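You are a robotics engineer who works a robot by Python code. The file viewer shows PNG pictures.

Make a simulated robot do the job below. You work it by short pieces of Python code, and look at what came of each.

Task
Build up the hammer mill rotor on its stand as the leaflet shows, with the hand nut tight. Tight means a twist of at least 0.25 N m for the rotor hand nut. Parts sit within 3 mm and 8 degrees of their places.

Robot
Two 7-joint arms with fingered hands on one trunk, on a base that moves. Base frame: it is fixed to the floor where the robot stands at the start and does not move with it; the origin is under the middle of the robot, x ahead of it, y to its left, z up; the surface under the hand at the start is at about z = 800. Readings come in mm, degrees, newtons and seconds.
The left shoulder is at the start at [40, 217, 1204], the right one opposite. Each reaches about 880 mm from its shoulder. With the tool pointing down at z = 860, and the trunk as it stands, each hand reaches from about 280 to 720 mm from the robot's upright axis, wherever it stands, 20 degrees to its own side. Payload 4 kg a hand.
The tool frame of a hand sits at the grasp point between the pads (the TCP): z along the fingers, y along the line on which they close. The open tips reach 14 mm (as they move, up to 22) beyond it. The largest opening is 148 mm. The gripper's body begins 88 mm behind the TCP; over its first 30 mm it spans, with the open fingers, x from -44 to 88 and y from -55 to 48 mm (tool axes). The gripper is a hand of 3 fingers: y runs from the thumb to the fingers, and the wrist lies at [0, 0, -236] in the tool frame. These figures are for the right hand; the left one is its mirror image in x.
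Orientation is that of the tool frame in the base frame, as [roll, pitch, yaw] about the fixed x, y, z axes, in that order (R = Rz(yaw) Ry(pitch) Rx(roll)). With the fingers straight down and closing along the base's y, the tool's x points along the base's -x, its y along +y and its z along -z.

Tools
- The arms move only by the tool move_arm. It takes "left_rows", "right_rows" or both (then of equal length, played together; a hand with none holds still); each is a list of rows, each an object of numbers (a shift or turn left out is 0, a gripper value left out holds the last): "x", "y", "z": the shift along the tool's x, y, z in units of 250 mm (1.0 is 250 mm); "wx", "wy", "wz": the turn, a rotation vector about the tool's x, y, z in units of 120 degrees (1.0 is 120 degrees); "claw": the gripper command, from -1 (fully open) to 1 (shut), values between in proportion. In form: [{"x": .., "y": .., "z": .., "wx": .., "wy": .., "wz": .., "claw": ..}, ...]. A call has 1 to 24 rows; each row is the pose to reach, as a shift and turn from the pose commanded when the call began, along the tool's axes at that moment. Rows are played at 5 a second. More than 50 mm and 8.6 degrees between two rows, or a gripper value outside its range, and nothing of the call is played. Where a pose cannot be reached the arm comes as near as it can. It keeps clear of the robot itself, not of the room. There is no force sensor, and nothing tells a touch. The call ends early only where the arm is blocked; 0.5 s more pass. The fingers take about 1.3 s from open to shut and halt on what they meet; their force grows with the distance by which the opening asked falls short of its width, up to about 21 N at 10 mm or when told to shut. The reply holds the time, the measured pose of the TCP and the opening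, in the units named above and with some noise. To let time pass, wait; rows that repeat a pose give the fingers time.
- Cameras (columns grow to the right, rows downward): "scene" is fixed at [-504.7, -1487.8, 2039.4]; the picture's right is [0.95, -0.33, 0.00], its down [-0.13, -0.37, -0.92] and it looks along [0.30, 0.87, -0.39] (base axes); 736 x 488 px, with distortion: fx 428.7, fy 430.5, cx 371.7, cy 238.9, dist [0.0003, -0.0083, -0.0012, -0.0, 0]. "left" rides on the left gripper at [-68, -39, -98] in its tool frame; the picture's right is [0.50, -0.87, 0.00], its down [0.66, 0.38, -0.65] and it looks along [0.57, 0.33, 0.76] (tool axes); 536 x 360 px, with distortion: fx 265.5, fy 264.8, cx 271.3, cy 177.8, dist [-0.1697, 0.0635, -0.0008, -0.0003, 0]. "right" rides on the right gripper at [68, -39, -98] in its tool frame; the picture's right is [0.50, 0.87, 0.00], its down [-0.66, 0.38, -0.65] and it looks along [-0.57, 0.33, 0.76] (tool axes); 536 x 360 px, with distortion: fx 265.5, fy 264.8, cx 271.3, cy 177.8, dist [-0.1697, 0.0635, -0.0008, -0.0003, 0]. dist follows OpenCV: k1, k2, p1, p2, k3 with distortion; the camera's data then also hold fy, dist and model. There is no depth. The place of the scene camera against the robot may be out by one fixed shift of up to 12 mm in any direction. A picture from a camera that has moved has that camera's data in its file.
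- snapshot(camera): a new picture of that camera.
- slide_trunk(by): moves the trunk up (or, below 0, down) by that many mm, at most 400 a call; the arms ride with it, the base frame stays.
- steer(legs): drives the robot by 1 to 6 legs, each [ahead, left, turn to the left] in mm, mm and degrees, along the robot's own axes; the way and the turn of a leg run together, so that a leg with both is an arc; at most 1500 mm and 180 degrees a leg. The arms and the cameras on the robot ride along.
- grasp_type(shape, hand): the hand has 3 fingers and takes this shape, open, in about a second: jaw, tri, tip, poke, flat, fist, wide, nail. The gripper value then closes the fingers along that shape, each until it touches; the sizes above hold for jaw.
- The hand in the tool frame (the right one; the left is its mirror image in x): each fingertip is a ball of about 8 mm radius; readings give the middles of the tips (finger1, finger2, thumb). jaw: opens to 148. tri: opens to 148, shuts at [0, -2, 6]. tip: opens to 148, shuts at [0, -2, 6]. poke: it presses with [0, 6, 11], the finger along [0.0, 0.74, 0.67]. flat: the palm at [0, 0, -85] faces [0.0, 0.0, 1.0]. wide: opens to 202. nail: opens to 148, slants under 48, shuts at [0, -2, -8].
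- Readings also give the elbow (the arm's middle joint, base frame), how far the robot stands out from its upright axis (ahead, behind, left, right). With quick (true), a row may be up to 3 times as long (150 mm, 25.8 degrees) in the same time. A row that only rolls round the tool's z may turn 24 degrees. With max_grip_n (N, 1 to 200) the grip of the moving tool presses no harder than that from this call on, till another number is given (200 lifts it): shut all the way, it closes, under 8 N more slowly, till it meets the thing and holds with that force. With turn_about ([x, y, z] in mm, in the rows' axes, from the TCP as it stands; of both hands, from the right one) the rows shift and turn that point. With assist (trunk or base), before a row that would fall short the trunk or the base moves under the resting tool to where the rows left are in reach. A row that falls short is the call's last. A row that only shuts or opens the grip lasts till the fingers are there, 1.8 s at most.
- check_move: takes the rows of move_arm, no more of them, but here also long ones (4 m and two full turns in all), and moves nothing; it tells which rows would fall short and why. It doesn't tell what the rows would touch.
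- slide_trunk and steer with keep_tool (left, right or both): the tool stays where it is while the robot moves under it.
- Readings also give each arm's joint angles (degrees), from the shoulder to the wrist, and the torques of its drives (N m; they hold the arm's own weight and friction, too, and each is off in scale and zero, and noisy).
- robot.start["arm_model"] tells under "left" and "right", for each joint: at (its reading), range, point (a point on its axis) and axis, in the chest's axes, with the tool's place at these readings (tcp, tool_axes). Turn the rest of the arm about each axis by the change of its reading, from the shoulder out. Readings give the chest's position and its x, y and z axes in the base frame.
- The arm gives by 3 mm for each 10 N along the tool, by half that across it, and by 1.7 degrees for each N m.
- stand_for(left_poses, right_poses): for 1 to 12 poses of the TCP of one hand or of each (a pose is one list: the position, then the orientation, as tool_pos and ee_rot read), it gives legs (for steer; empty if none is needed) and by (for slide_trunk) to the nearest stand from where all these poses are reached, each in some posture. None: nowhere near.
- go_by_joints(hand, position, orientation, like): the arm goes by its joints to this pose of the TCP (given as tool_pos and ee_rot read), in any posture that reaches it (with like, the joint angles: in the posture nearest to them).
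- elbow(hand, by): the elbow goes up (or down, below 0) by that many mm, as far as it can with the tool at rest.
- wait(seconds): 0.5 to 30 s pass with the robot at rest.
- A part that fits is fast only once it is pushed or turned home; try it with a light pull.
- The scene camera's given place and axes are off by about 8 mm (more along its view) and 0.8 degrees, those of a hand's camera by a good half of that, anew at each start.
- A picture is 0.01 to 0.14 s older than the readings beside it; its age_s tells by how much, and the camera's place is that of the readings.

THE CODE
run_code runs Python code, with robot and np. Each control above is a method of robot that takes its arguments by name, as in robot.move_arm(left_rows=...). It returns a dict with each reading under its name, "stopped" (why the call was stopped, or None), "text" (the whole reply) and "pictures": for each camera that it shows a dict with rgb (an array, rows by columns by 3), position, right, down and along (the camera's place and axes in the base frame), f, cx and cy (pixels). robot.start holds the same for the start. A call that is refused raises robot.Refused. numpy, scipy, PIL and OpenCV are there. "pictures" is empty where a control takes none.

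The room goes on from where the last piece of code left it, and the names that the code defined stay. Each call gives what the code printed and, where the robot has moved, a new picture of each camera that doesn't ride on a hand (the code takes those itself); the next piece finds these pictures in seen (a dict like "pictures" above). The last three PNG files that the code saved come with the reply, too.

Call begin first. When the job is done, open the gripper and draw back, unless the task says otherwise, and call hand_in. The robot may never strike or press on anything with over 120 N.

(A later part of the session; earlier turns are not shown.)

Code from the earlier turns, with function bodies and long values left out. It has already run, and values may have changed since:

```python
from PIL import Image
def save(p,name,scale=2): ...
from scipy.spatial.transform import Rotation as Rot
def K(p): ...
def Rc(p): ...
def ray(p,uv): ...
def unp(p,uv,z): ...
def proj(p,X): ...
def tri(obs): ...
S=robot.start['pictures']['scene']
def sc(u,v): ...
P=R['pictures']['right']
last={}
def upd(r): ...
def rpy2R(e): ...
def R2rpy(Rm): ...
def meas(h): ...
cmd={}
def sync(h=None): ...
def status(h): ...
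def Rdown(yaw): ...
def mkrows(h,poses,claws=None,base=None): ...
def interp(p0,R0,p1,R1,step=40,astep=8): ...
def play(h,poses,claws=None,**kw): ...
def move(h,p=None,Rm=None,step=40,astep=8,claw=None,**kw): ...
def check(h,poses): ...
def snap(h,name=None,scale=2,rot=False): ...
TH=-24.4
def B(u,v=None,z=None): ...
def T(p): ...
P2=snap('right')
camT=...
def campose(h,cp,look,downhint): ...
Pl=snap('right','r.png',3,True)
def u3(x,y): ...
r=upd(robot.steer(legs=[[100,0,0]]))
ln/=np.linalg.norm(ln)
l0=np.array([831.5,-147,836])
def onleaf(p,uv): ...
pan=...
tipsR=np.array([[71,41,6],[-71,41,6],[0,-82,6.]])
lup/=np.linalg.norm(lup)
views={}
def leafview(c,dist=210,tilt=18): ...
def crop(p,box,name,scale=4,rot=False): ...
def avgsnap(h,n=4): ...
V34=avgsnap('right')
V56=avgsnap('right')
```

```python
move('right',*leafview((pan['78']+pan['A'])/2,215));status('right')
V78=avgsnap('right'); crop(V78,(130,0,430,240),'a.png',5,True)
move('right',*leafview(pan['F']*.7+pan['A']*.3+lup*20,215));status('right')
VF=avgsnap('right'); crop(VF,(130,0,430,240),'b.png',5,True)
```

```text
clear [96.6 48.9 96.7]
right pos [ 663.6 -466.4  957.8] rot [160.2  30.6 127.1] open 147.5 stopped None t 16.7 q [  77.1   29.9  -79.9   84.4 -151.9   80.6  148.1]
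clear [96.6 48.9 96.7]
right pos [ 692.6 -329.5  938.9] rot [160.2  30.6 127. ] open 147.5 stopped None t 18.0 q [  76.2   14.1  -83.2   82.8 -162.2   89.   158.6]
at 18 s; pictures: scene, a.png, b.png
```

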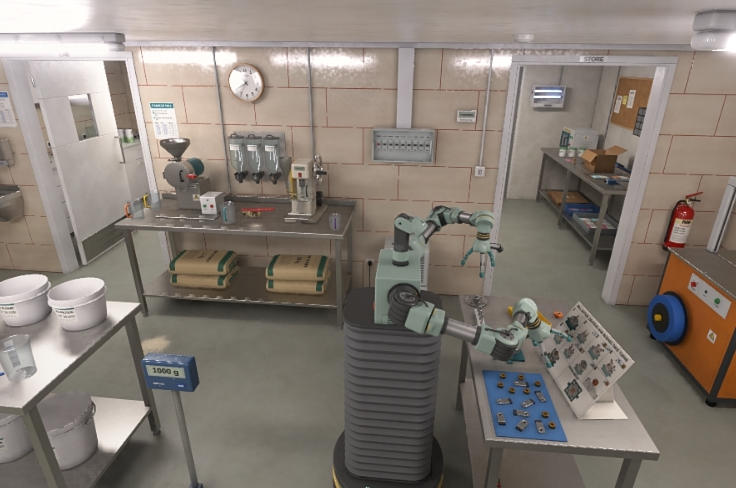

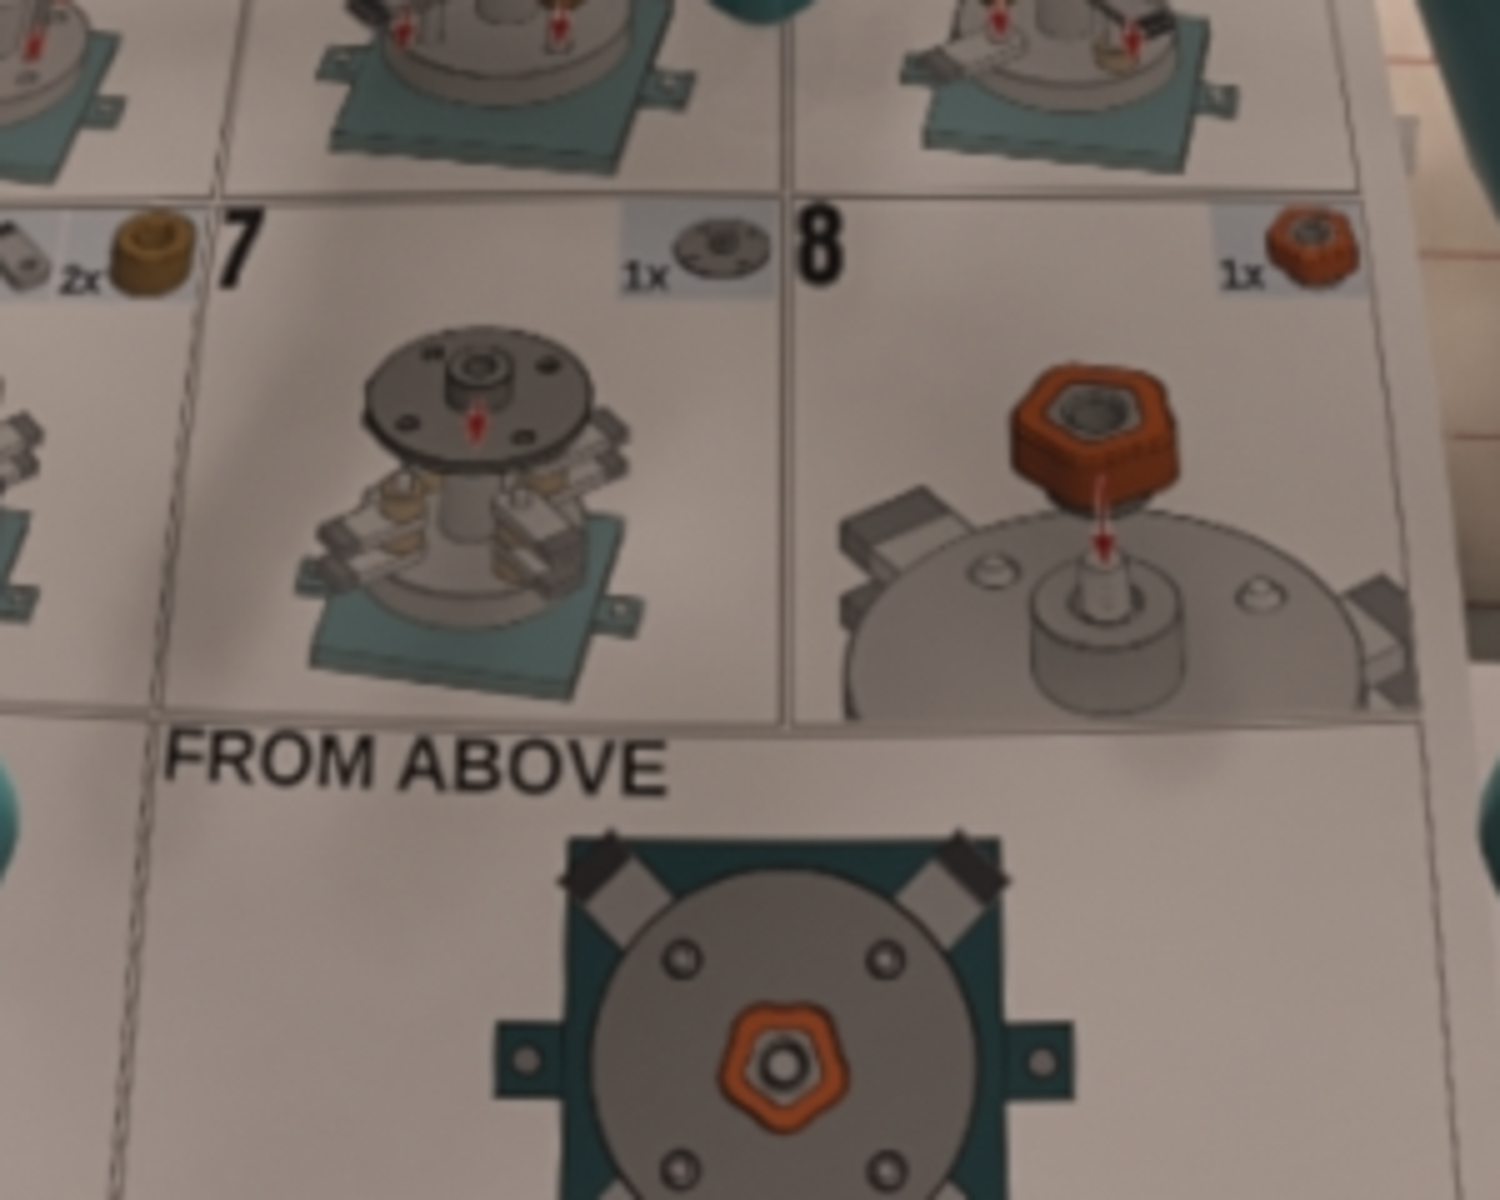

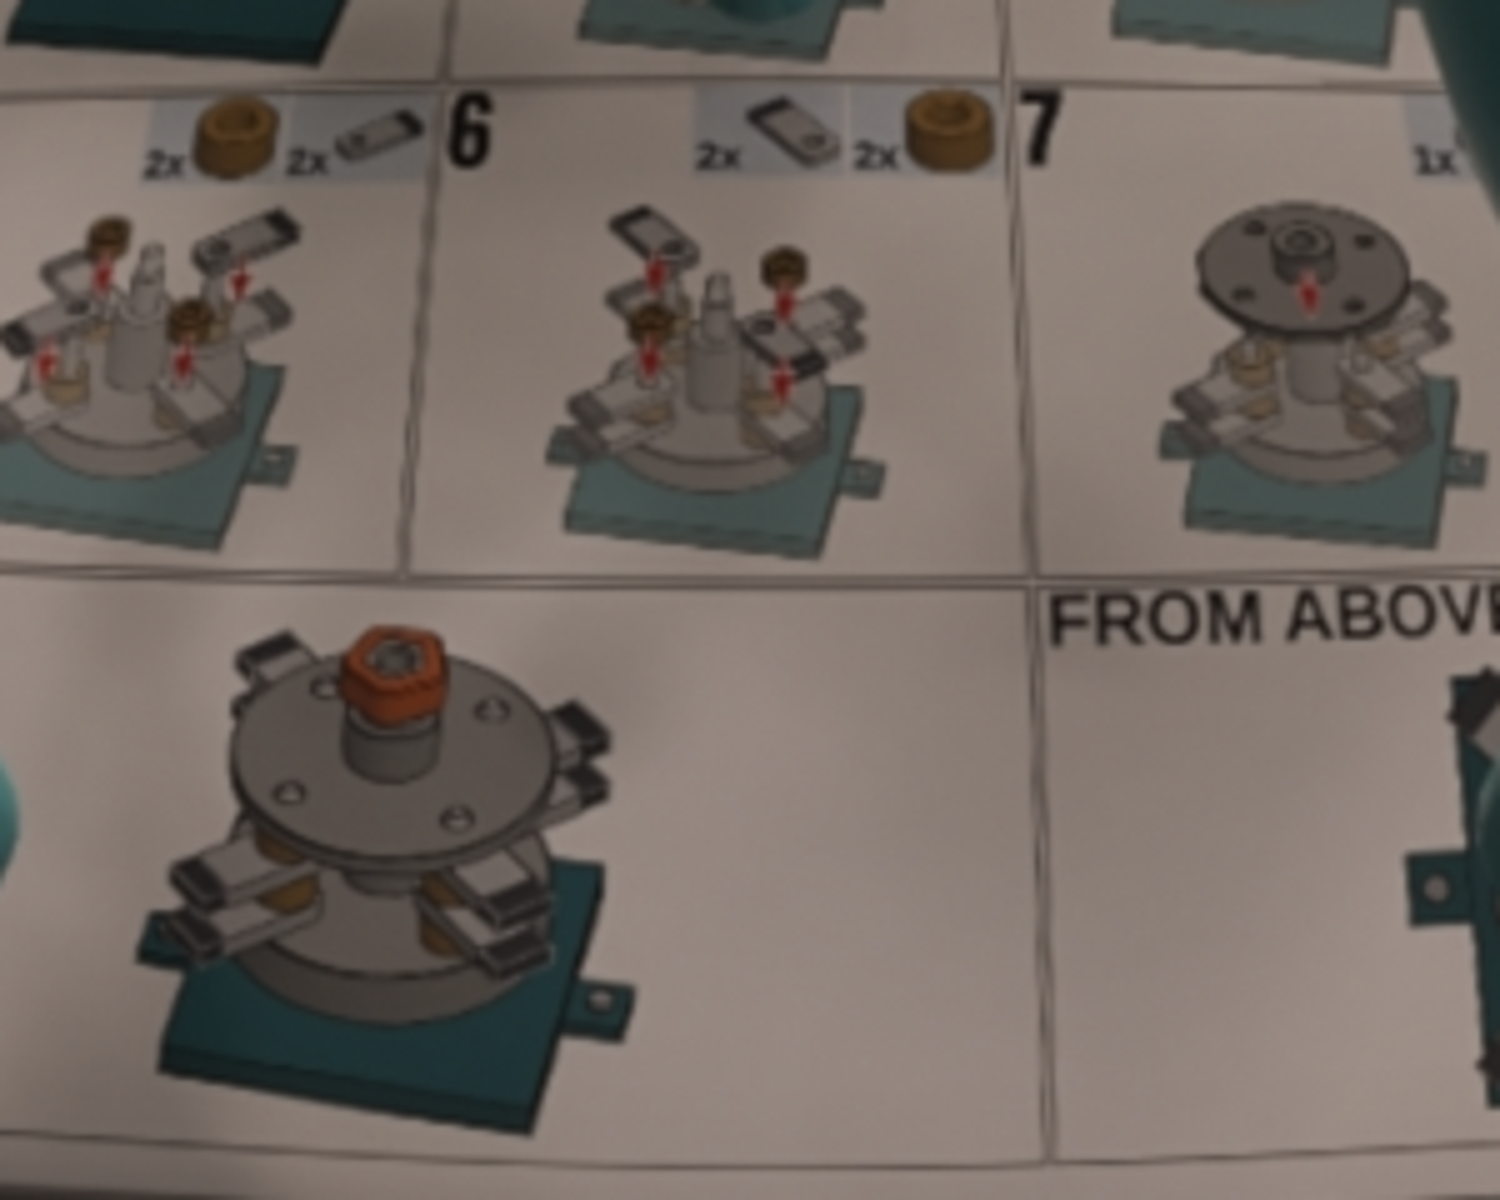

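```python
def RD(yaw): return Rdown(TH+yaw)
move('right',cmd['right'][0]+B(-60,-40,70))
move('right',B(600,-150,1020),RD(0));status('right')
A1=avgsnap('right'); save(A1,'a.png',2.5)
move('left',B(560,400,1040),RD(0));status('left')
A2=avgsnap('left'); save(A2,'b.png',2.5)
```

```text
right pos [ 485.6 -387.2 1020.1] rot [179.8   0.3 155.6] open 147.5 stopped None t 21.7 q [  94.4   33.8  -88.   100.5 -123.8  114.4  119.2]
left pos [ 673.5  131.3 1041.1] rot [-180.    -0.1  155.6] open 148.0 stopped None t 23.7 q [ 112.7   64.9 -108.1  101.8 -116.   110.3  -90.1]
at 24 s; pictures: scene, a.png, b.png
```

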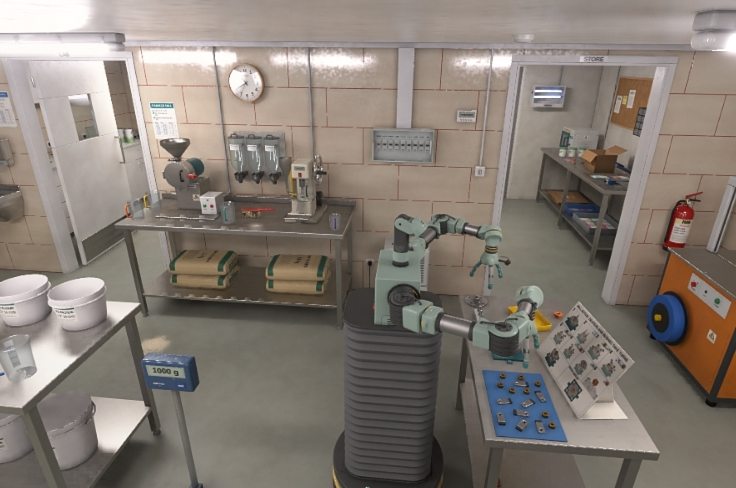

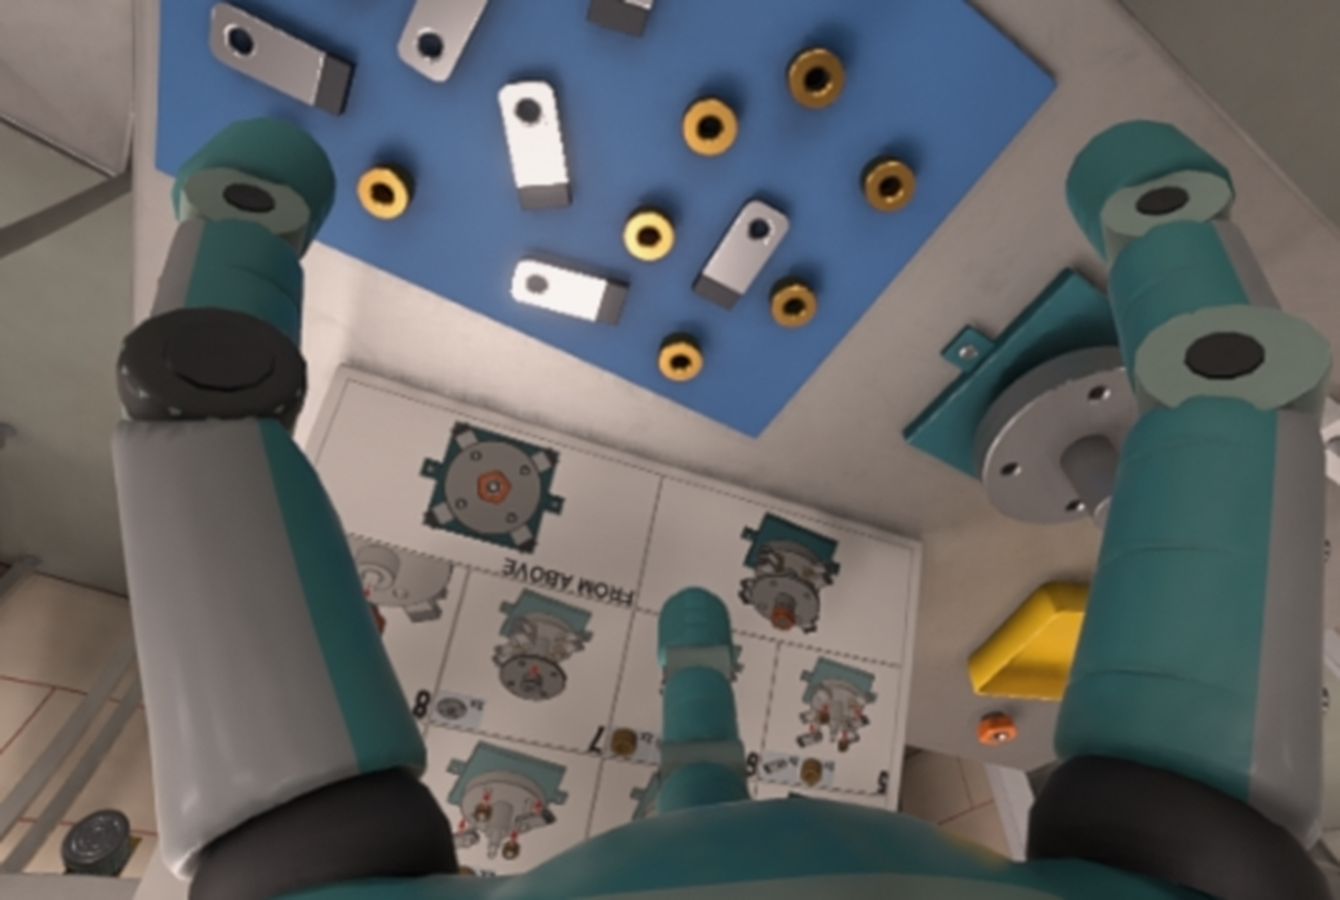

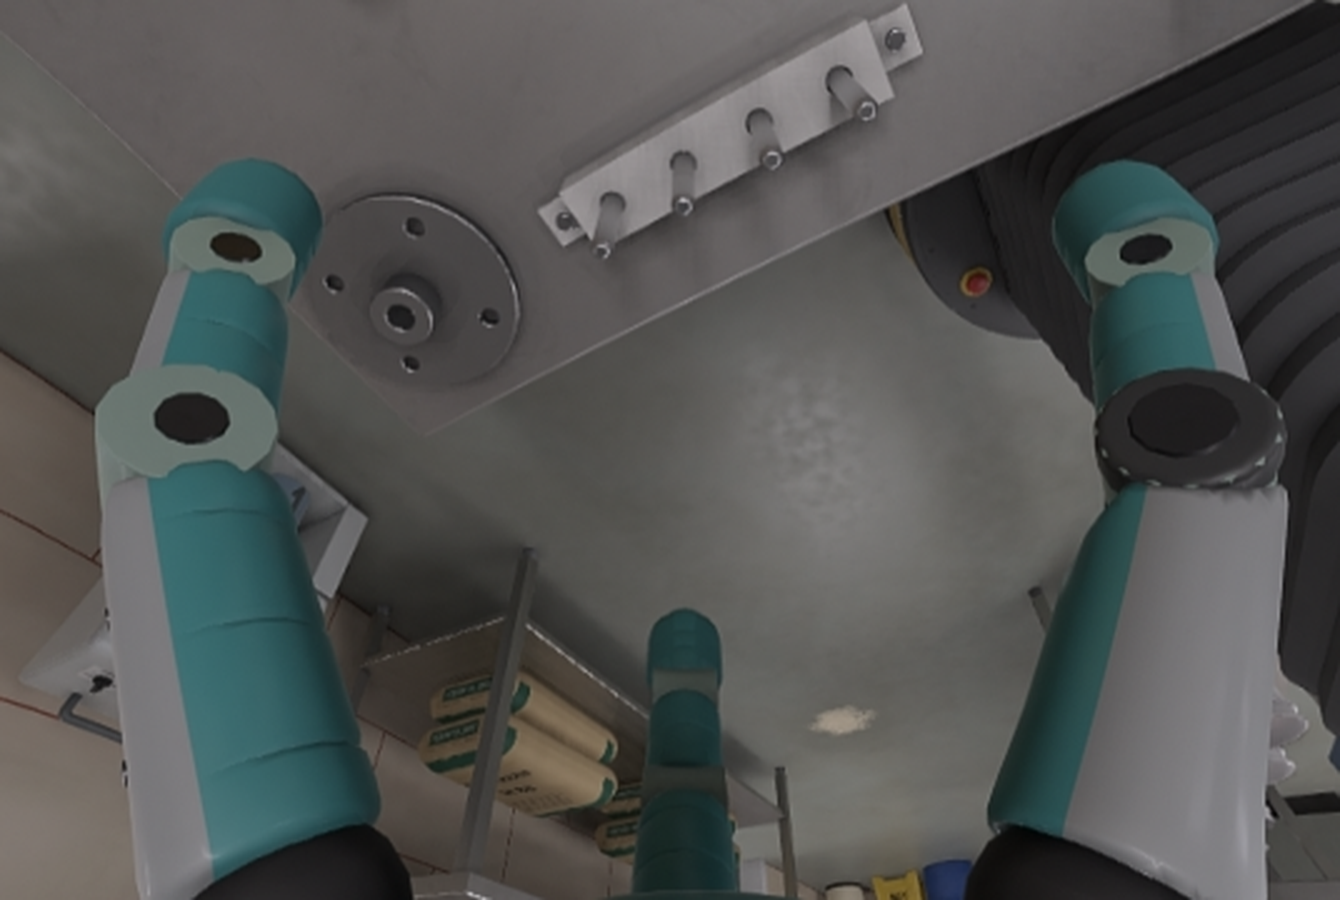

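```python
for n,obs in dict(shaft=[(P,(530/2,467/2)),(P2,(745/2,537/2))],h1=[(P,(539/2,373/2)),(P2,(729/2,457/2)),(A1,(1098/2.5,393/2.5))],h2=[(P,(485/2,401/2)),(P2,(691/2,478/2)),(A1,(1010/2.5,468/2.5))],h3=[(P,(577/2,410/2)),(P2,(767/2,471/2))],
   m1=[(P,(551/2,200/2)),(P2,(698/2,334/2)),(A1,(1056/2.5,84/2.5))],m2=[(P,(352/2,336/2)),(P2,(570/2,465/2)),(A1,(757/2.5,437/2.5))],nut=[(P,(487/2,578/2)),(P2,(723/2,602/2)),(A1,(997/2.5,730/2.5)),(S,sc(592,270))]).items():
    X,e=tri(obs);print(n,T(X),e)
def viewpose(h,target,yaw,dist,px=(271,110),tilt=0,tiltside=0):
    # tool roughly down; target seen at pixel px at distance dist
    Rm=RD(yaw)
    cr=camT[h][1]
    Rm=Rm@Rot.from_rotvec(np.radians(tilt)*cr[:,0]).as_matrix()@Rot.from_rotvec(np.radians(tiltside)*np.cross([0,0,1.],cr[:,0])).as_matrix()
    d=np.array([(px[0]-271.3)/265.5,(px[1]-177.8)/264.8,1]);d/=np.linalg.norm(d)
    cp=np.array(target,float)-Rm@cr@d*dist
    return cp-Rm@camT[h][0],Rm
stc=B(600,128,835)
for yaw in(-30,15,60,105,150,195,240):
    p,Rm=viewpose('right',stc,yaw,270);print(yaw,T(p))
```

```text
shaft [626.4 137.5 921.7] [array([ 0.4, -0. ]), array([-0.3,  0.1])]
h1 [593.4 106.8 843.6] [array([ 0.8, -0.3]), array([-0.3,  0.4]), array([-0.4, -0.1])]
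h2 [663.9 114.5 831. ] [array([ 2.2, -1.5]), array([0.1, 2.5]), array([-2.5, -1.1])]
h3 [597.6 179.2 834.9] [array([0.5, 0. ]), array([-0.4,  0.1])]
m1 [496.2 -11.6 796.2] [array([0.6, 0.3]), array([0. , 0.4]), array([-1. , -0.8])]
m2 [744.5 -12.1 796.6] [array([ 0.9, -0.4]), array([-0.1,  0.5]), array([-0.8, -0.1])]
nut [952.1 454.  808.6] [array([ 0.2, -1.1]), array([-0.4, -0. ]), array([-0.5, -0.3]), array([-0.1, -1. ])]
-30 [558.1 128.  978.8]
15 [570.4  98.4 978.8]
60 [600.   86.1 978.8]
105 [629.6  98.4 978.8]
150 [641.9 128.  978.8]
195 [629.6 157.6 978.8]
240 [600.  169.9 978.8]
at 24 s; pictures: none, as the robot has not moved
```

```python
move('left',B(430,520,1080));status('left')
stc=B(628,143,835)
calR=[]
def calview(h,lst,target,yaw,dist,**kw):
    p,Rm=viewpose(h,target,yaw,dist,**kw)
    zmin=(p+tipsR@Rm.T)[:,2].min()
    if zmin<950: p=p+np.array([0,0,950-zmin])
    t=check(h,[(p,Rm)])
    if not t.startswith('every'): print('skip',yaw,kw,t[:150]); return
    if not move(h,p,Rm): return
    upd(robot.wait(seconds=0.5))
    v=avgsnap(h,3); v['h']=h; v['tool']=meas(h); lst.append(v); status(h)
for yaw,dist,kw in [(0,260,{}),(-25,260,dict(tilt=15,px=(271,150))),(30,250,dict(px=(250,80))),(60,300,dict(px=(300,160))),(90,250,{}),(120,280,dict(tilt=-15,px=(271,80))),(150,250,{}),(180,280,dict(px=(240,150))),(210,250,{}),(240,260,dict(px=(300,100)))]:
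    calview('right',calR,stc,yaw,dist,**kw)
def sheet(ps,name,cols=3,box=(120,0,430,260),scale=1.6):
    ims=[np.array(Image.fromarray(p['rgb']).crop(box).resize((int((box[2]-box[0])*scale),int((box[3]-box[1])*scale)),Image.BICUBIC)) for p in ps]
    while len(ims)%cols: ims.append(np.zeros_like(ims[0]))
    Image.fromarray(np.vstack([np.hstack(ims[i:i+cols]) for i in range(0,len(ims),cols)])).save(name)
sheet(calR,'a.png',4,scale=1.3)
```

```text
left pos [ 605.5  293.5 1080.3] rot [-179.9    0.1  155.6] open 148.0 stopped None t 25.3 q [ 131.5   89.5 -111.   109.1 -136.8  140.1 -123.3]
right pos [ 597.2 -132.2  969.8] rot [180.    0.3 155.5] open 147.5 stopped None t 27.8 q [  88.7   -7.3  -88.6   69.3 -128.   110.5  131. ]
right pos [ 598.5 -117.5  977.8] rot [-172.2  -12.8  129.5] open 147.5 stopped None t 30.5 q [  89.5  -17.1  -89.5   42.2 -121.1  122.3  133. ]
right pos [ 613.  -120.7  971.1] rot [-179.7    0.2 -174.3] open 147.5 stopped None t 33.4 q [  91.2  -11.2  -92.6   61.8 -121.9  106.6   99. ]
right pos [ 618.8 -236.4  977.3] rot [-179.9    0.  -144.3] open 147.5 stopped None t 35.4 q [  94.     1.6  -96.8   65.7 -116.   103.    61.4]
right pos [ 634.9 -161.1  962.4] rot [-179.8    0.1 -114.3] open 147.5 stopped None t 37.3 q [  93.3   -9.5  -99.4   56.3 -112.7  100.1   34.1]
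skip 120 {'tilt': -15, 'px': (271, 80)} right hand would fall short: row 1 (row 1: joint 2 at its end (1 is at the shoulder); short by 10.0 mm and 7.0 degrees; no clear posture reaches the l
right pos [ 663.2 -143.7  960.6] rot [-180.     0.1  -54.4] open 147.5 stopped None t 40.2 q [  93.7  -18.9 -104.9   37.7 -105.7   99.5  -35.4]
skip 180 {'px': (240, 150)} right hand would fall short: row 1 (row 1: joint 2 at its end (1 is at the shoulder); short by 42.0 mm and 23.0 degrees; no clear posture reaches the 
right pos [ 660.  -109.7  960.4] rot [-179.9   -0.1    5.8] open 147.5 stopped None t 43.1 q [  90.1  -22.5  -95.3   34.9 -118.5  104.7  -95.9]
right pos [617.8 -93.  971.3] rot [179.9   0.   35.4] open 147.5 stopped None t 44.8 q [  92.1  -15.8  -94.1   56.7 -119.1  105.1 -110.8]
at 45 s; pictures: scene, a.png
```

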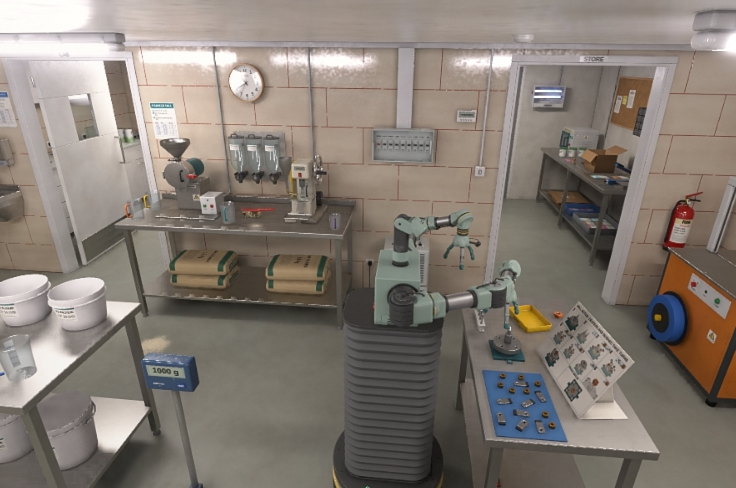

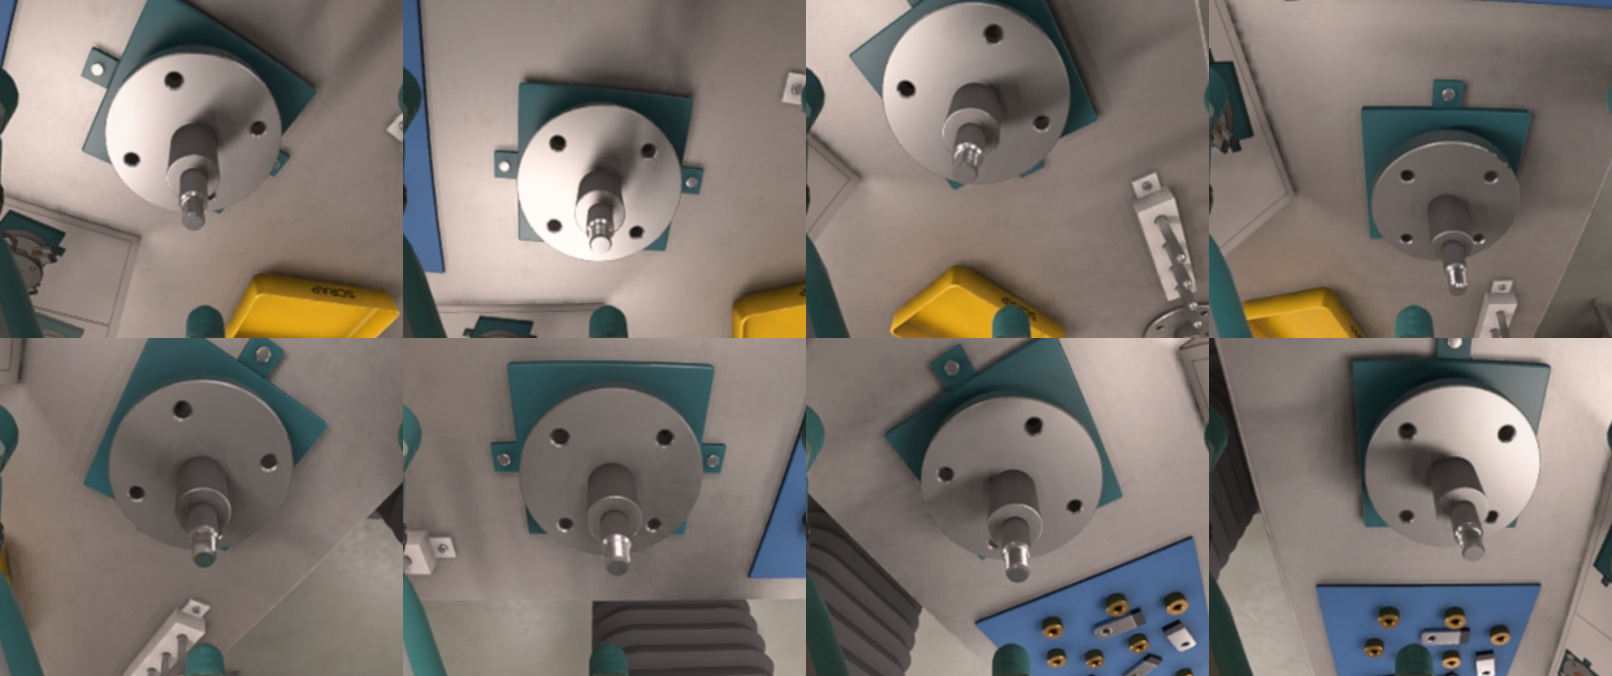

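```python
from scipy.optimize import least_squares
from scipy import ndimage as ndi
def sh(i,x,y,cols=4,s=1.3,w=403,h=338): return np.array([120+(x-(i%cols)*w+.5)/s-.5,(y-(i//cols)*h+.5)/s-.5])
pts=[dict(FR=(174,80),BR=(131,159),FL=(258,128),top=(193,219),eR=(97,69)),
 dict(FR=(557,143),BR=(554,226),FL=(649,150),BL=(636,232),top=(600,243),eR=(504,167),eL=(692,182)),
 dict(FR=(993,34),BR=(906,89),FL=(1042,122),top=(967,169)),
 dict(BR=(1407,175),FR=(1491,176),BL=(1406,239),FL=(1479,239),top=(1457,287),eR=(1448,94)),
 dict(BR=(182,409),FR=(268,462),BL=(136,493),top=(204,559),eR=(263,355)),
 dict(BL=(560,437),BR=(665,437),FL=(565,524),FR=(653,524),top=(619,567),eL=(503,460),eR=(713,460)),
 dict(BL=(1034,426),FL=(945,474),BR=(1075,506),top=(1017,573),eL=(952,368)),
 dict(FL=(1407,431),BL=(1507,433),FR=(1407,516),top=(1472,551),eL=(1454,342))]
def corr(p,c):
    q=dict(p); Rm=Rc(p); q['position']=np.array(p['position'])+Rm@c[:3]
    Rn=Rm@Rot.from_rotvec(np.radians(c[3:6])).as_matrix(); q['right'],q['down'],q['along']=Rn.T
    return q
names=['FR','BR','FL','BL','top','eR','eL']
X0=np.array([B(593,107,835),B(663,107,835),B(593,179,835),B(663,179,835),B(628,143,922),B(628,60,803),B(628,220,803)])
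def res(x):
    c=x[:6];X=x[6:].reshape(-1,3);r=[]
    for i,(v,d) in enumerate(zip(calR,pts)):
        q=corr(v,c)
        for n,xy in d.items(): r+=list(proj(q,X[names.index(n)])-sh(i,*xy))
    return np.r_[r,c[:3]/5*.5,c[3:]/.5*.5]
o=least_squares(res,np.r_[np.zeros(6),X0.ravel()])
np.set_printoptions(precision=2)
print(o.x[:6],np.sqrt(np.mean(o.fun**2)));print(dict(zip(names,T(o.x[6:].reshape(-1,3)))))
print(np.sqrt(np.diag(np.linalg.inv(o.jac.T@o.jac)))[:9]*.5)
print(o.fun)
CAL={'right':o.x[:6].copy(),'left':np.zeros(6)}
```

```text
[-6.94  0.99  2.1  -0.85  0.92  0.03] 0.8000810582215849
{'FR': array([598.38, 107.51, 849.57]), 'BR': array([662.74, 107.3 , 849.41]), 'FL': array([597.94, 172.38, 849.72]), 'BL': array([662.54, 172.27, 849.82]), 'top': array([629.82, 139.51, 932.48]), 'eR': array([630.5 ,  58.71, 808.17]), 'eL': array([630.1 , 220.94, 810.55])}
[0.37 1.   0.86 0.18 0.1  0.12 0.23 0.21 1.  ]
[-0.15 -0.38  0.05 -1.06  0.56 -0.25  0.26 -0.79 -0.23 -0.65  0.28  0.28 -0.2  -0.36  0.07  0.69  0.53 -0.07  0.22 -0.33 -0.4  -0.66  0.27  0.3   0.46 -0.04
  0.01 -0.77  0.53  0.78 -0.09  1.87  0.16  1.06 -0.49  1.13  0.46 -0.09 -0.15 -0.13  1.39  1.2   0.48  1.4  -0.87  1.32 -0.17  0.5  -0.83  1.16 -0.13 -0.4
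 -0.58 -0.1   0.08 -1.7   0.87 -1.32  0.24 -1.29  1.54 -1.59  0.06 -2.65  0.04 -0.66  0.71 -0.92  0.28  0.51  0.55  0.51  0.21  0.47  0.75  0.57 -0.35  0.59
 -1.23  0.29 -1.61  0.59 -1.3   0.23 -1.86  1.04 -0.09 -0.16 -0.69  0.1   0.21 -0.85  0.92  0.03]
at 45 s; pictures: none, as the robot has not moved
```

```python
for i in range(6):
    r=upd(robot.wait(seconds=0.5)); p=snap('right')
    print(r['right_tool_pos'],r['right_ee_rot'],p['position'],np.round(p['along'],4).tolist(),r['robot x, y, heading'],r['chest position'])
for i in range(4):
    p=snap('right');print(p['position'],np.round(p['along'],4).tolist(),p['age_s'])
print(cmd['right'][0],R2rpy(cmd['right'][1]))
```

```text
[617.9, -92.9, 971.2] [179.9, 0.0, 35.4] [ 651.5  -19.6 1069.2] [-0.27, -0.5954, -0.7567] [89.5, -41.7, -24.2] [98.2, -40.6, 1209.5]
[617.8, -92.9, 971.2] [179.9, 0.0, 35.4] [ 651.5  -19.6 1069.2] [-0.2699, -0.5955, -0.7567] [89.5, -41.7, -24.2] [98.2, -40.6, 1209.5]
[617.8, -92.9, 971.2] [179.9, 0.0, 35.4] [ 651.5  -19.6 1069.2] [-0.2698, -0.5955, -0.7567] [89.5, -41.7, -24.2] [98.2, -40.6, 1209.5]
[617.8, -92.9, 971.2] [179.9, 0.0, 35.4] [ 651.5  -19.6 1069.2] [-0.2699, -0.5954, -0.7567] [89.5, -41.7, -24.2] [98.2, -40.6, 1209.5]
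[617.8, -92.9, 971.2] [179.9, 0.0, 35.4] [ 651.5  -19.6 1069.2] [-0.2699, -0.5954, -0.7567] [89.5, -41.7, -24.2] [98.2, -40.6, 1209.5]
[617.8, -92.9, 971.2] [179.9, 0.0, 35.4] [ 651.5  -19.6 1069.2] [-0.2699, -0.5955, -0.7567] [89.5, -41.7, -24.2] [98.2, -40.6, 1209.5]
[ 651.5  -19.6 1069.2] [-0.2699, -0.5955, -0.7567] 0.081
[ 651.5  -19.6 1069.2] [-0.2699, -0.5955, -0.7567] 0.081
[ 651.5  -19.6 1069.2] [-0.2699, -0.5955, -0.7567] 0.081
[ 651.5  -19.6 1069.2] [-0.2699, -0.5955, -0.7567] 0.081
[618.09 -91.94 972.51] [180.    0.   35.6]
at 48 s; pictures: scene
```

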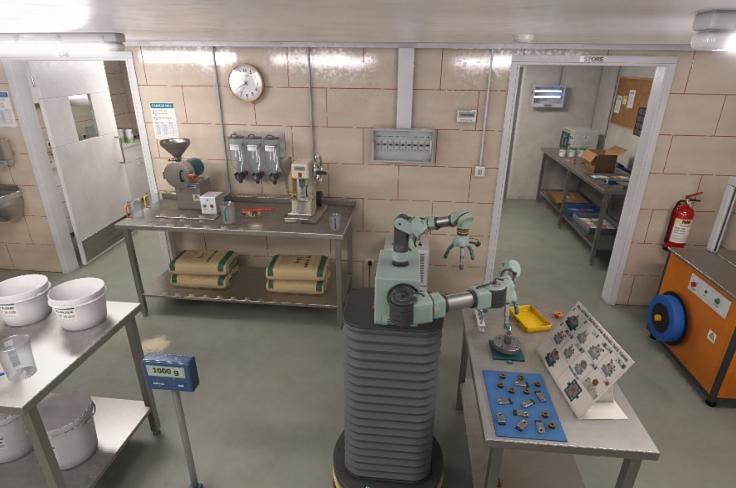

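```python
move('right',B(540,-100,1030),RD(130));status('right')
move('right',B(540,-150,1030),RD(60));status('right')
move('left',B(430,400,1060))
r=upd(robot.steer(legs=[[40,110,0]])); sync(); print(r['text']); print(T(np.r_[r['robot x, y, heading'][:2],0]))
```

```text
right pos [ 452.8 -314.3 1030.1] rot [-180.     0.2  -74.3] open 147.5 stopped None t 51.2 q [  86.7   28.6  -74.9  111.6 -134.7  130.    -4.3]
right pos [ 431.4 -362.5 1028.3] rot [-180.    -0.1 -144.3] open 147.5 stopped None t 54.2 q [  83.7   35.7  -70.8  114.3 -138.8  134.9   57.6]
time_s: 57.7
left_tool_pos: [634.8, 266.0, 1062.4]
left_ee_rot: [179.9, 0.1, 155.4]
left_opening: 148.0
left_shape: jaw
left_fingertips: [[-70.8, 41.8, 6.5], [70.2, 40.8, 5.8], [-0.5, -82.2, 5.9]]
left_joint angles: [127.2, 81.7, -112.3, 127.7, -119.0, 121.7, -86.0]
left_joint torques: [6.88, -7.24, 5.14, -0.02, -0.01, 0.01, -0.04]
left_elbow: [512.1, 515.1, 1254.2]
right_tool_pos: [511.1, -281.3, 1029.3]
right_ee_rot: [180.0, 0.0, -144.6]
right_opening: 147.5
right_shape: jaw
right_fingertips: [[71.1, 41.4, 6.6], [-71.5, 40.2, 6.0], [0.0, -82.1, 6.4]]
right_joint angles: [83.7, 35.6, -70.8, 114.3, -138.8, 134.9, 57.7]
right_joint torques: [14.78, -0.89, 8.23, -0.47, -0.2, 0.12, -0.04]
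right_elbow: [324.2, -475.3, 1190.0]
trunk travel left (down, up): [-384.0, 122.0]
robot x, y, heading: [174.1, 40.6, -24.6]
stands out: [524.0, 276.0, 644.0, 478.0]
chest position: [175.6, 38.0, 1211.6]
chest axes: [[0.9098, -0.4151, -0.0032], [0.4151, 0.9098, 0.0002], [0.0028, -0.0015, 1.0]]
[141.78 108.9    0.  ]
at 58 s; pictures: scene
```

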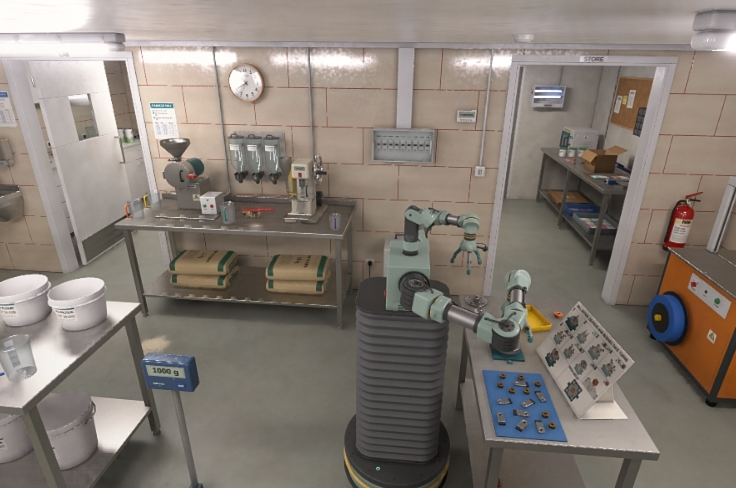

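```python
stc=B(630,140,848)
def calview(h,lst,target,yaw,dist,**kw):
    p,Rm=viewpose(h,target,yaw,dist,**kw)
    tp=tipsR*([1,1,1])
    zmin=(p+tp@Rm.T)[:,2].min()
    if zmin<958: p=p+np.array([0,0,958-zmin])
    t=check(h,interp(*cmd[h],p,Rm,200,30))
    if not t.startswith('every'): print('skip',yaw,kw,t[:120]); return
    if not move(h,p,Rm): return
    upd(robot.wait(seconds=0.5))
    v=snap(h); v['h']=h; v['tool']=meas(h); v['cmd']=(cmd[h][0].copy(),cmd[h][1].copy()); lst.append(v)
    print(yaw,kw,'meas-cmd',meas(h)[0]-cmd[h][0],Rot.from_matrix(meas(h)[1]@cmd[h][1].T).as_rotvec(degrees=True),np.array(last[h+'_joint angles']))
calR2=[]
for yaw,dist,kw in [(30,240,{}),(0,230,dict(px=(290,100))),(-25,240,dict(tilt=20,px=(271,150))),(-15,330,dict(tilt=-15,px=(271,140))),(20,240,dict(tilt=25,px=(271,150))),(60,240,dict(px=(250,100))),(60,340,dict(px=(320,170),tiltside=15)),(90,240,{}),(90,260,dict(tiltside=-15)),(120,280,dict(tilt=-15,px=(271,80))),(150,240,{}),(150,240,dict(tilt=20,px=(271,150))),(180,280,dict(px=(240,150))),(210,240,{}),(240,250,dict(px=(300,100)))]:
    calview('right',calR2,stc,yaw,dist,**kw)
sheet(calR2,'a.png',4,scale=1.3)
```

```text
30 {} meas-cmd [ 0.4   0.4  -1.53] [-0.14  0.39  0.  ] [  79.7   11.2  -77.7   94.  -143.9  125.9   96.4]
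0 {'px': (290, 100)} meas-cmd [ 0.77  0.92 -0.1 ] [-0.31  0.03 -0.  ] [  79.4   10.2  -77.    92.3 -145.4  126.6  124.7]
-25 {'tilt': 20, 'px': (271, 150)} meas-cmd [ 1.47  2.72 -0.48] [ 0.08  0.17 -0.11] [  84.2    2.3  -78.6   69.5 -133.2  137.3  132.9]
-15 {'tilt': -15, 'px': (271, 140)} meas-cmd [-1.31  2.06  0.57] [-0.06  0.12  0.14] [  81.    12.7  -77.7  134.3 -155.9  136.6  170. ]
20 {'tilt': 25, 'px': (271, 150)} meas-cmd [ 2.01  1.76 -0.49] [-0.25  0.06  0.2 ] [  96.4   -8.1 -102.3   57.9 -122.3  135.6   83.9]
60 {'px': (250, 100)} meas-cmd [1.74 1.85 0.29] [ 0.1  0.2 -0.2] [  89.    11.5  -89.6   94.5 -126.3  109.7   77.6]
60 {'px': (320, 170), 'tiltside': 15} meas-cmd [ 3.18  1.52 -0.64] [-0.19 -0.18 -0.12] [  94.5    7.7 -101.5   44.3 -111.8  120.6   24.7]
90 {} meas-cmd [ 1.21  1.64 -1.63] [-0.18  0.08  0.1 ] [  92.4   10.6  -93.9   86.9 -120.8  105.    42.9]
90 {'tiltside': -15} meas-cmd [ 1.19  0.11 -0.17] [-0.09 -0.11  0.03] [  91.5   22.   -90.3  111.6 -132.1   98.8   60.1]
120 {'tilt': -15, 'px': (271, 80)} meas-cmd [1.09 1.2  1.56] [0.13 0.18 0.01] [  95.8    7.8  -96.    62.2 -102.5  108.9  -11.5]
150 {} meas-cmd [ 1.05  1.   -0.33] [-0.08 -0.06 -0.  ] [  96.4    5.6 -100.2   79.9 -112.1   98.   -16.9]
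150 {'tilt': 20, 'px': (271, 150)} meas-cmd [1.09 1.32 0.22] [ 0.21 -0.08  0.02] [ 101.4    8.3 -102.1  101.5 -129.6   94.     7. ]
180 {'px': (240, 150)} meas-cmd [2.55 2.87 0.94] [0.13 0.05 0.1 ] [  98.8   -2.  -105.5   58.6 -103.8   97.5  -61.6]
210 {} meas-cmd [-0.83  0.52  0.97] [-0.3  -0.03 -0.2 ] [ 100.     2.  -105.3   80.6 -105.2   92.1  -71.5]
240 {'px': (300, 100)} meas-cmd [1.69 3.27 0.45] [-0.3  -0.09  0.2 ] [ 102.     3.4 -104.6   90.6 -105.3   91.2  -93.2]
at 89 s; pictures: scene, a.png
```

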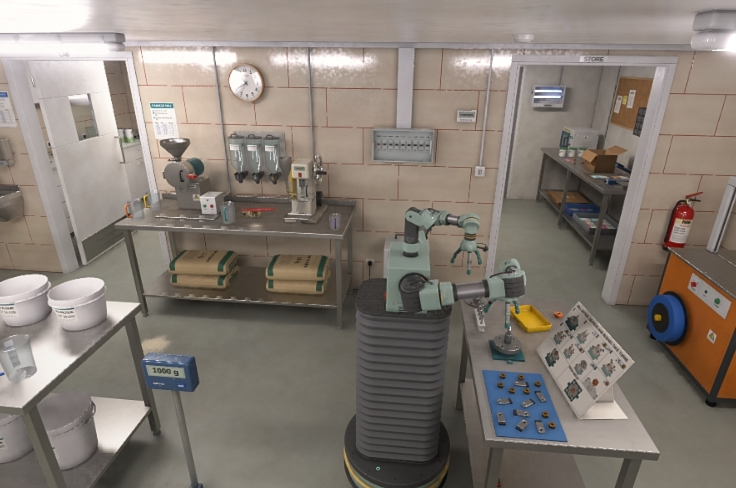

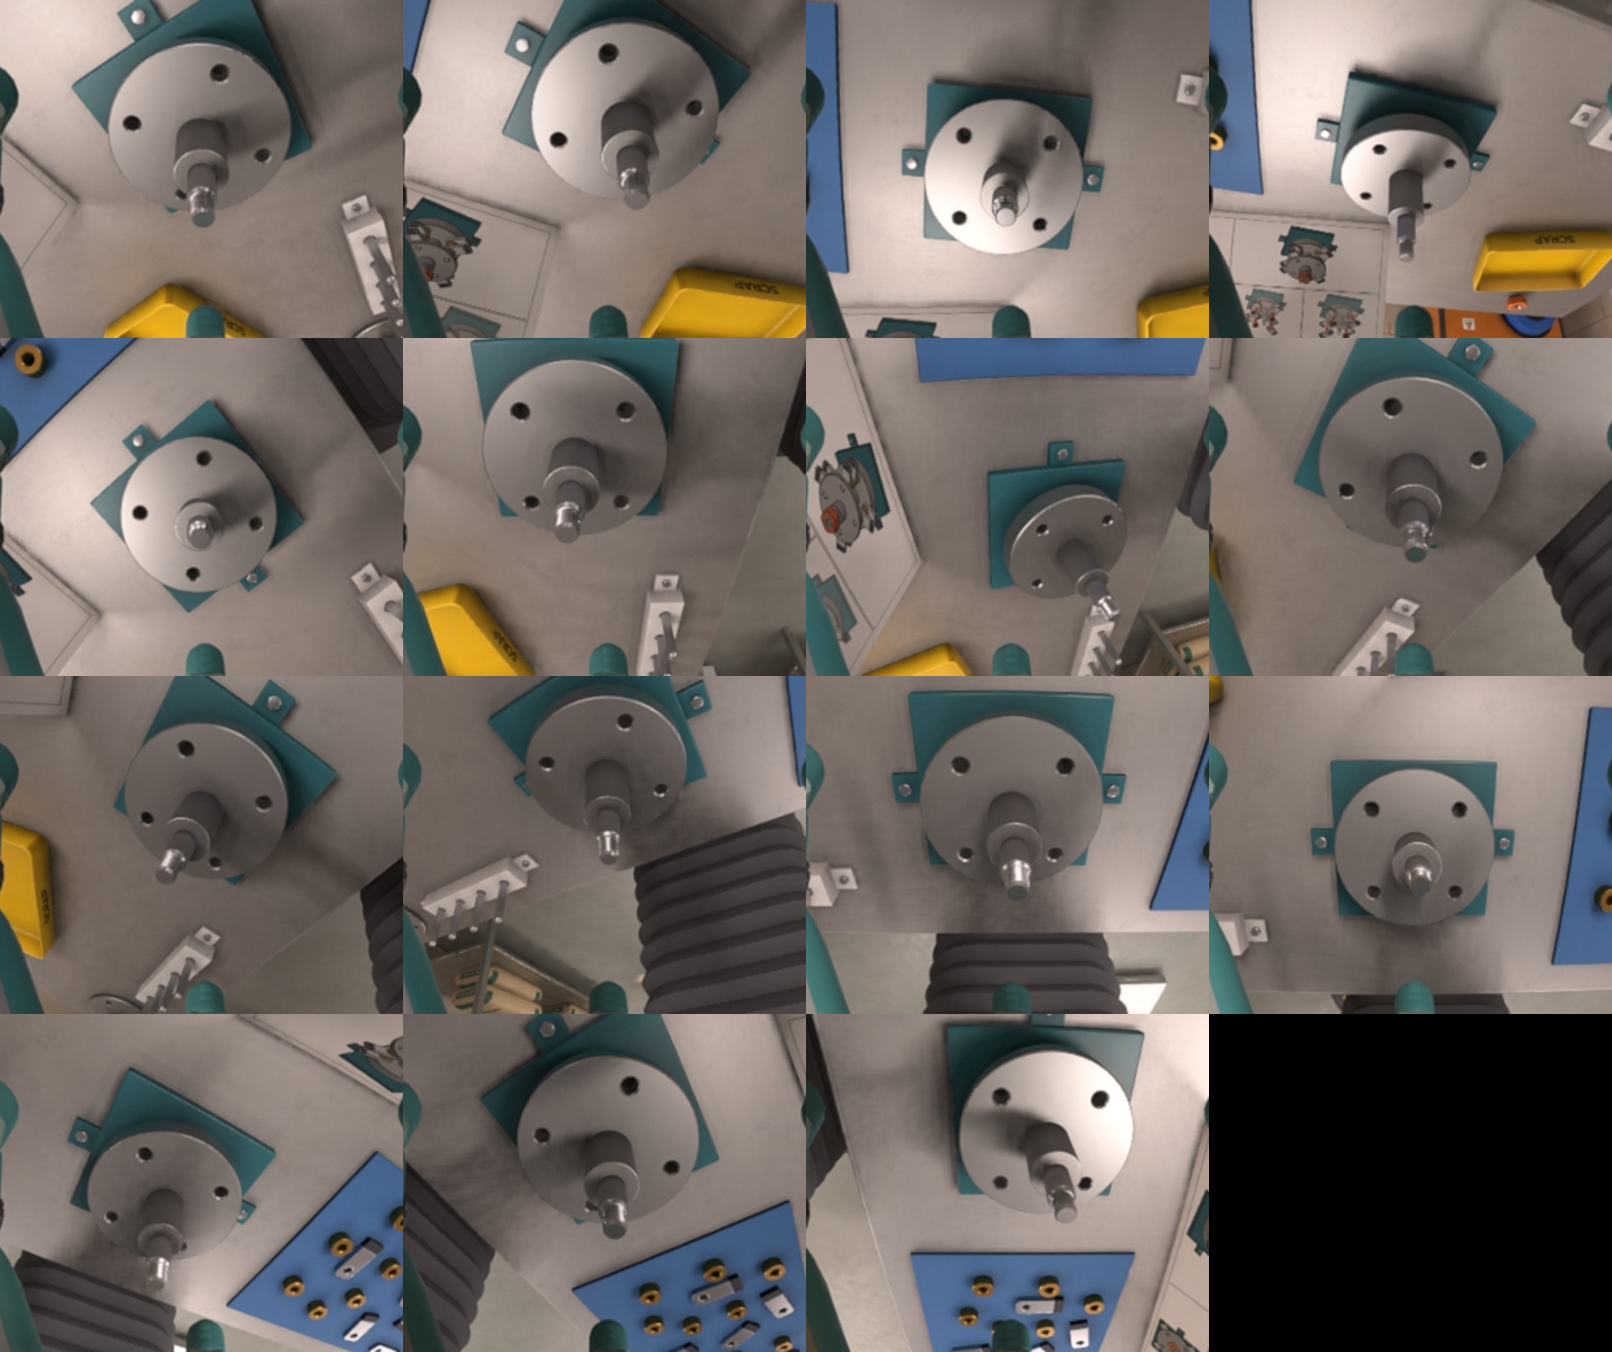

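```python
pts2=[dict(FR=(219,73),BR=(132,123),FL=(262,155),top=(202,218),eR=(138,17)),
dict(FR=(608,53),BR=(558,139),FL=(694,107),top=(636,199),eR=(522,45)),
dict(FR=(963,135),BR=(959,218),FL=(1050,143),BL=(1039,224),top=(1005,216),eR=(911,163),eL=(1093,179)),
dict(FR=(1379,148),BR=(1366,195),FL=(1450,162),top=(1406,257),eR=(1325,133)),
dict(FR=(203,458),BR=(140,512),FL=(256,523),BL=(192,573),top=(200,540),eR=(138,440),eL=(251,577)),
dict(BR=(520,411),FR=(626,410),BL=(531,502),FL=(621,502),top=(567,534)),
dict(BR=(1042,528),FR=(1107,519),BL=(1037,583),eR=(1062,454)),
dict(BR=(1392,406),FR=(1478,459),BL=(1346,490),top=(1414,554),eR=(1471,353)),
dict(BR=(185,748),FR=(263,803),BL=(146,818),FL=(215,862),top=(166,875),eR=(275,703)),
dict(BR=(625,721),FR=(660,789),BL=(546,762),top=(608,860),eR=(696,702)),
dict(BL=(960,765),BR=(1065,765),FL=(965,853),FR=(1054,853),top=(1017,892),eL=(905,790),eR=(1113,791)),
dict(BL=(1372,808),BR=(1459,809),FL=(1373,891),FR=(1455,891),top=(1420,886),eL=(1321,842),eR=(1505,843)),
dict(BL=(145,1154),FL=(110,1216),BR=(221,1192),eL=(81,1136)),
dict(BL=(630,1085),FL=(542,1135),BR=(671,1167),top=(614,1230),eL=(547,1029)),
dict(FL=(1001,1096),BL=(1100,1099),FR=(1000,1182),top=(1066,1214))]
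def camfrom(v,pose,c):
    q=dict(v);h=v['h'];Rt=pose[1]@Rot.from_matrix(camT[h][1]).as_matrix()
    q['position']=pose[0]+pose[1]@camT[h][0]; q['right'],q['down'],q['along']=Rt.T
    return corr(q,c)
for mode in('given','tool','cmd'):
    def res(x):
        c=x[:6];X=x[6:].reshape(-1,3);r=[]
        for i,(v,d) in enumerate(zip(calR2,pts2)):
            q=corr(v,c) if mode=='given' else camfrom(v,v[mode],c)
            for n,xy in d.items(): r+=list(proj(q,X[names.index(n)])-sh(i,*xy))
        return np.r_[r,c[:3]/5*.5,c[3:]/.5*.5]
    o=least_squares(res,np.r_[np.zeros(6),X0.ravel()])
    print(mode,o.x[:6],np.sqrt(np.mean(o.fun[:-6]**2)));print(dict(zip(names,T(o.x[6:].reshape(-1,3)))))
    print(np.sqrt(np.diag(np.linalg.inv(o.jac.T@o.jac)))[:9]*.5)
print(o.fun)
```

```text
given [-5.24  4.15 -1.94 -0.34  0.41  0.55] 0.7624694759162114
{'FR': array([597.85, 107.26, 850.66]), 'BR': array([663.26, 106.41, 850.7 ]), 'FL': array([598.56, 173.  , 849.75]), 'BL': array([664.24, 171.9 , 851.16]), 'top': array([630.89, 139.86, 936.84]), 'eR': array([629.77,  57.52, 808.3 ]), 'eL': array([632.19, 221.79, 808.34])}
[0.26 0.48 0.52 0.1  0.07 0.09 0.17 0.16 0.42]
tool [-6.1   4.33 -3.58 -0.43  0.48  0.39] 0.825144810717707
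{'FR': array([599.01, 106.68, 850.37]), 'BR': array([664.67, 105.91, 850.72]), 'FL': array([599.42, 172.89, 849.59]), 'BL': array([665.47, 172.02, 851.2 ]), 'top': array([631.97, 139.34, 937.36]), 'eR': array([631.11,  56.65, 807.79]), 'eL': array([632.73, 222.04, 808.53])}
[0.26 0.49 0.53 0.1  0.07 0.09 0.17 0.16 0.42]
cmd [-5.45  3.34 -1.87 -0.61  0.24  0.69] 0.8698454989677927
{'FR': array([598.77, 105.51, 852.42]), 'BR': array([663.86, 104.59, 851.57]), 'FL': array([599.79, 171.06, 851.21]), 'BL': array([664.92, 169.79, 851.64]), 'top': array([631.6 , 137.75, 937.11]), 'eR': array([630.22,  56.31, 810.28]), 'eL': array([632.96, 219.89, 808.42])}
[0.26 0.49 0.52 0.1  0.07 0.09 0.17 0.16 0.42]
[-0.44 -1.55 -1.14 -1.68 -0.62 -1.33 -0.83 -1.45 -0.49 -1.79 -0.13  0.11 -0.03  0.21  0.2   0.32  1.29  0.17 -0.33 -0.18  1.21 -0.41  0.87 -1.14  1.47 -0.38
  1.24 -0.44  1.15 -0.05  1.14 -0.66  0.45 -0.55  0.74  0.38  0.25 -0.36  0.86 -0.25  1.46  0.32  0.68  0.53  0.18  0.06 -0.41  0.57 -0.35  0.42  0.43  0.38
 -0.23 -0.62 -0.13  0.36  0.76  0.17  0.66  1.45  0.25  2.03  0.56  1.07  0.33  0.94  0.2   1.39 -1.1   0.76 -0.9   0.57 -1.23 -0.3   0.16  1.1  -0.16 -0.48
  0.33 -1.32 -0.02 -1.16  0.47 -1.96  0.9  -1.15 -0.25 -1.05 -0.04 -1.36 -0.32 -1.32 -0.66 -0.96 -1.54 -0.26 -1.68 -1.19 -0.64 -0.1   0.27  0.13 -0.33  0.23
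  0.12 -1.49 -0.02  0.71  0.11 -0.38 -0.27  0.38  0.36 -0.47  0.7   0.4  -0.15 -0.57 -0.39 -0.94 -0.08  0.18 -1.45  0.94 -1.03  0.69 -0.75  0.58 -1.01  1.12
 -1.49  0.44 -0.61  0.16 -1.82  0.56  0.14 -0.31  1.19 -0.11  0.01 -0.3  -0.02 -0.39  0.28  2.53 -0.06  1.61  0.32  2.28  0.18  2.8   0.67  1.33  0.21 -0.3
  0.17 -0.3   0.57  0.67 -0.25  0.26 -0.54  0.33 -0.19 -0.61  0.24  0.69]
at 89 s; pictures: none, as the robot has not moved
```

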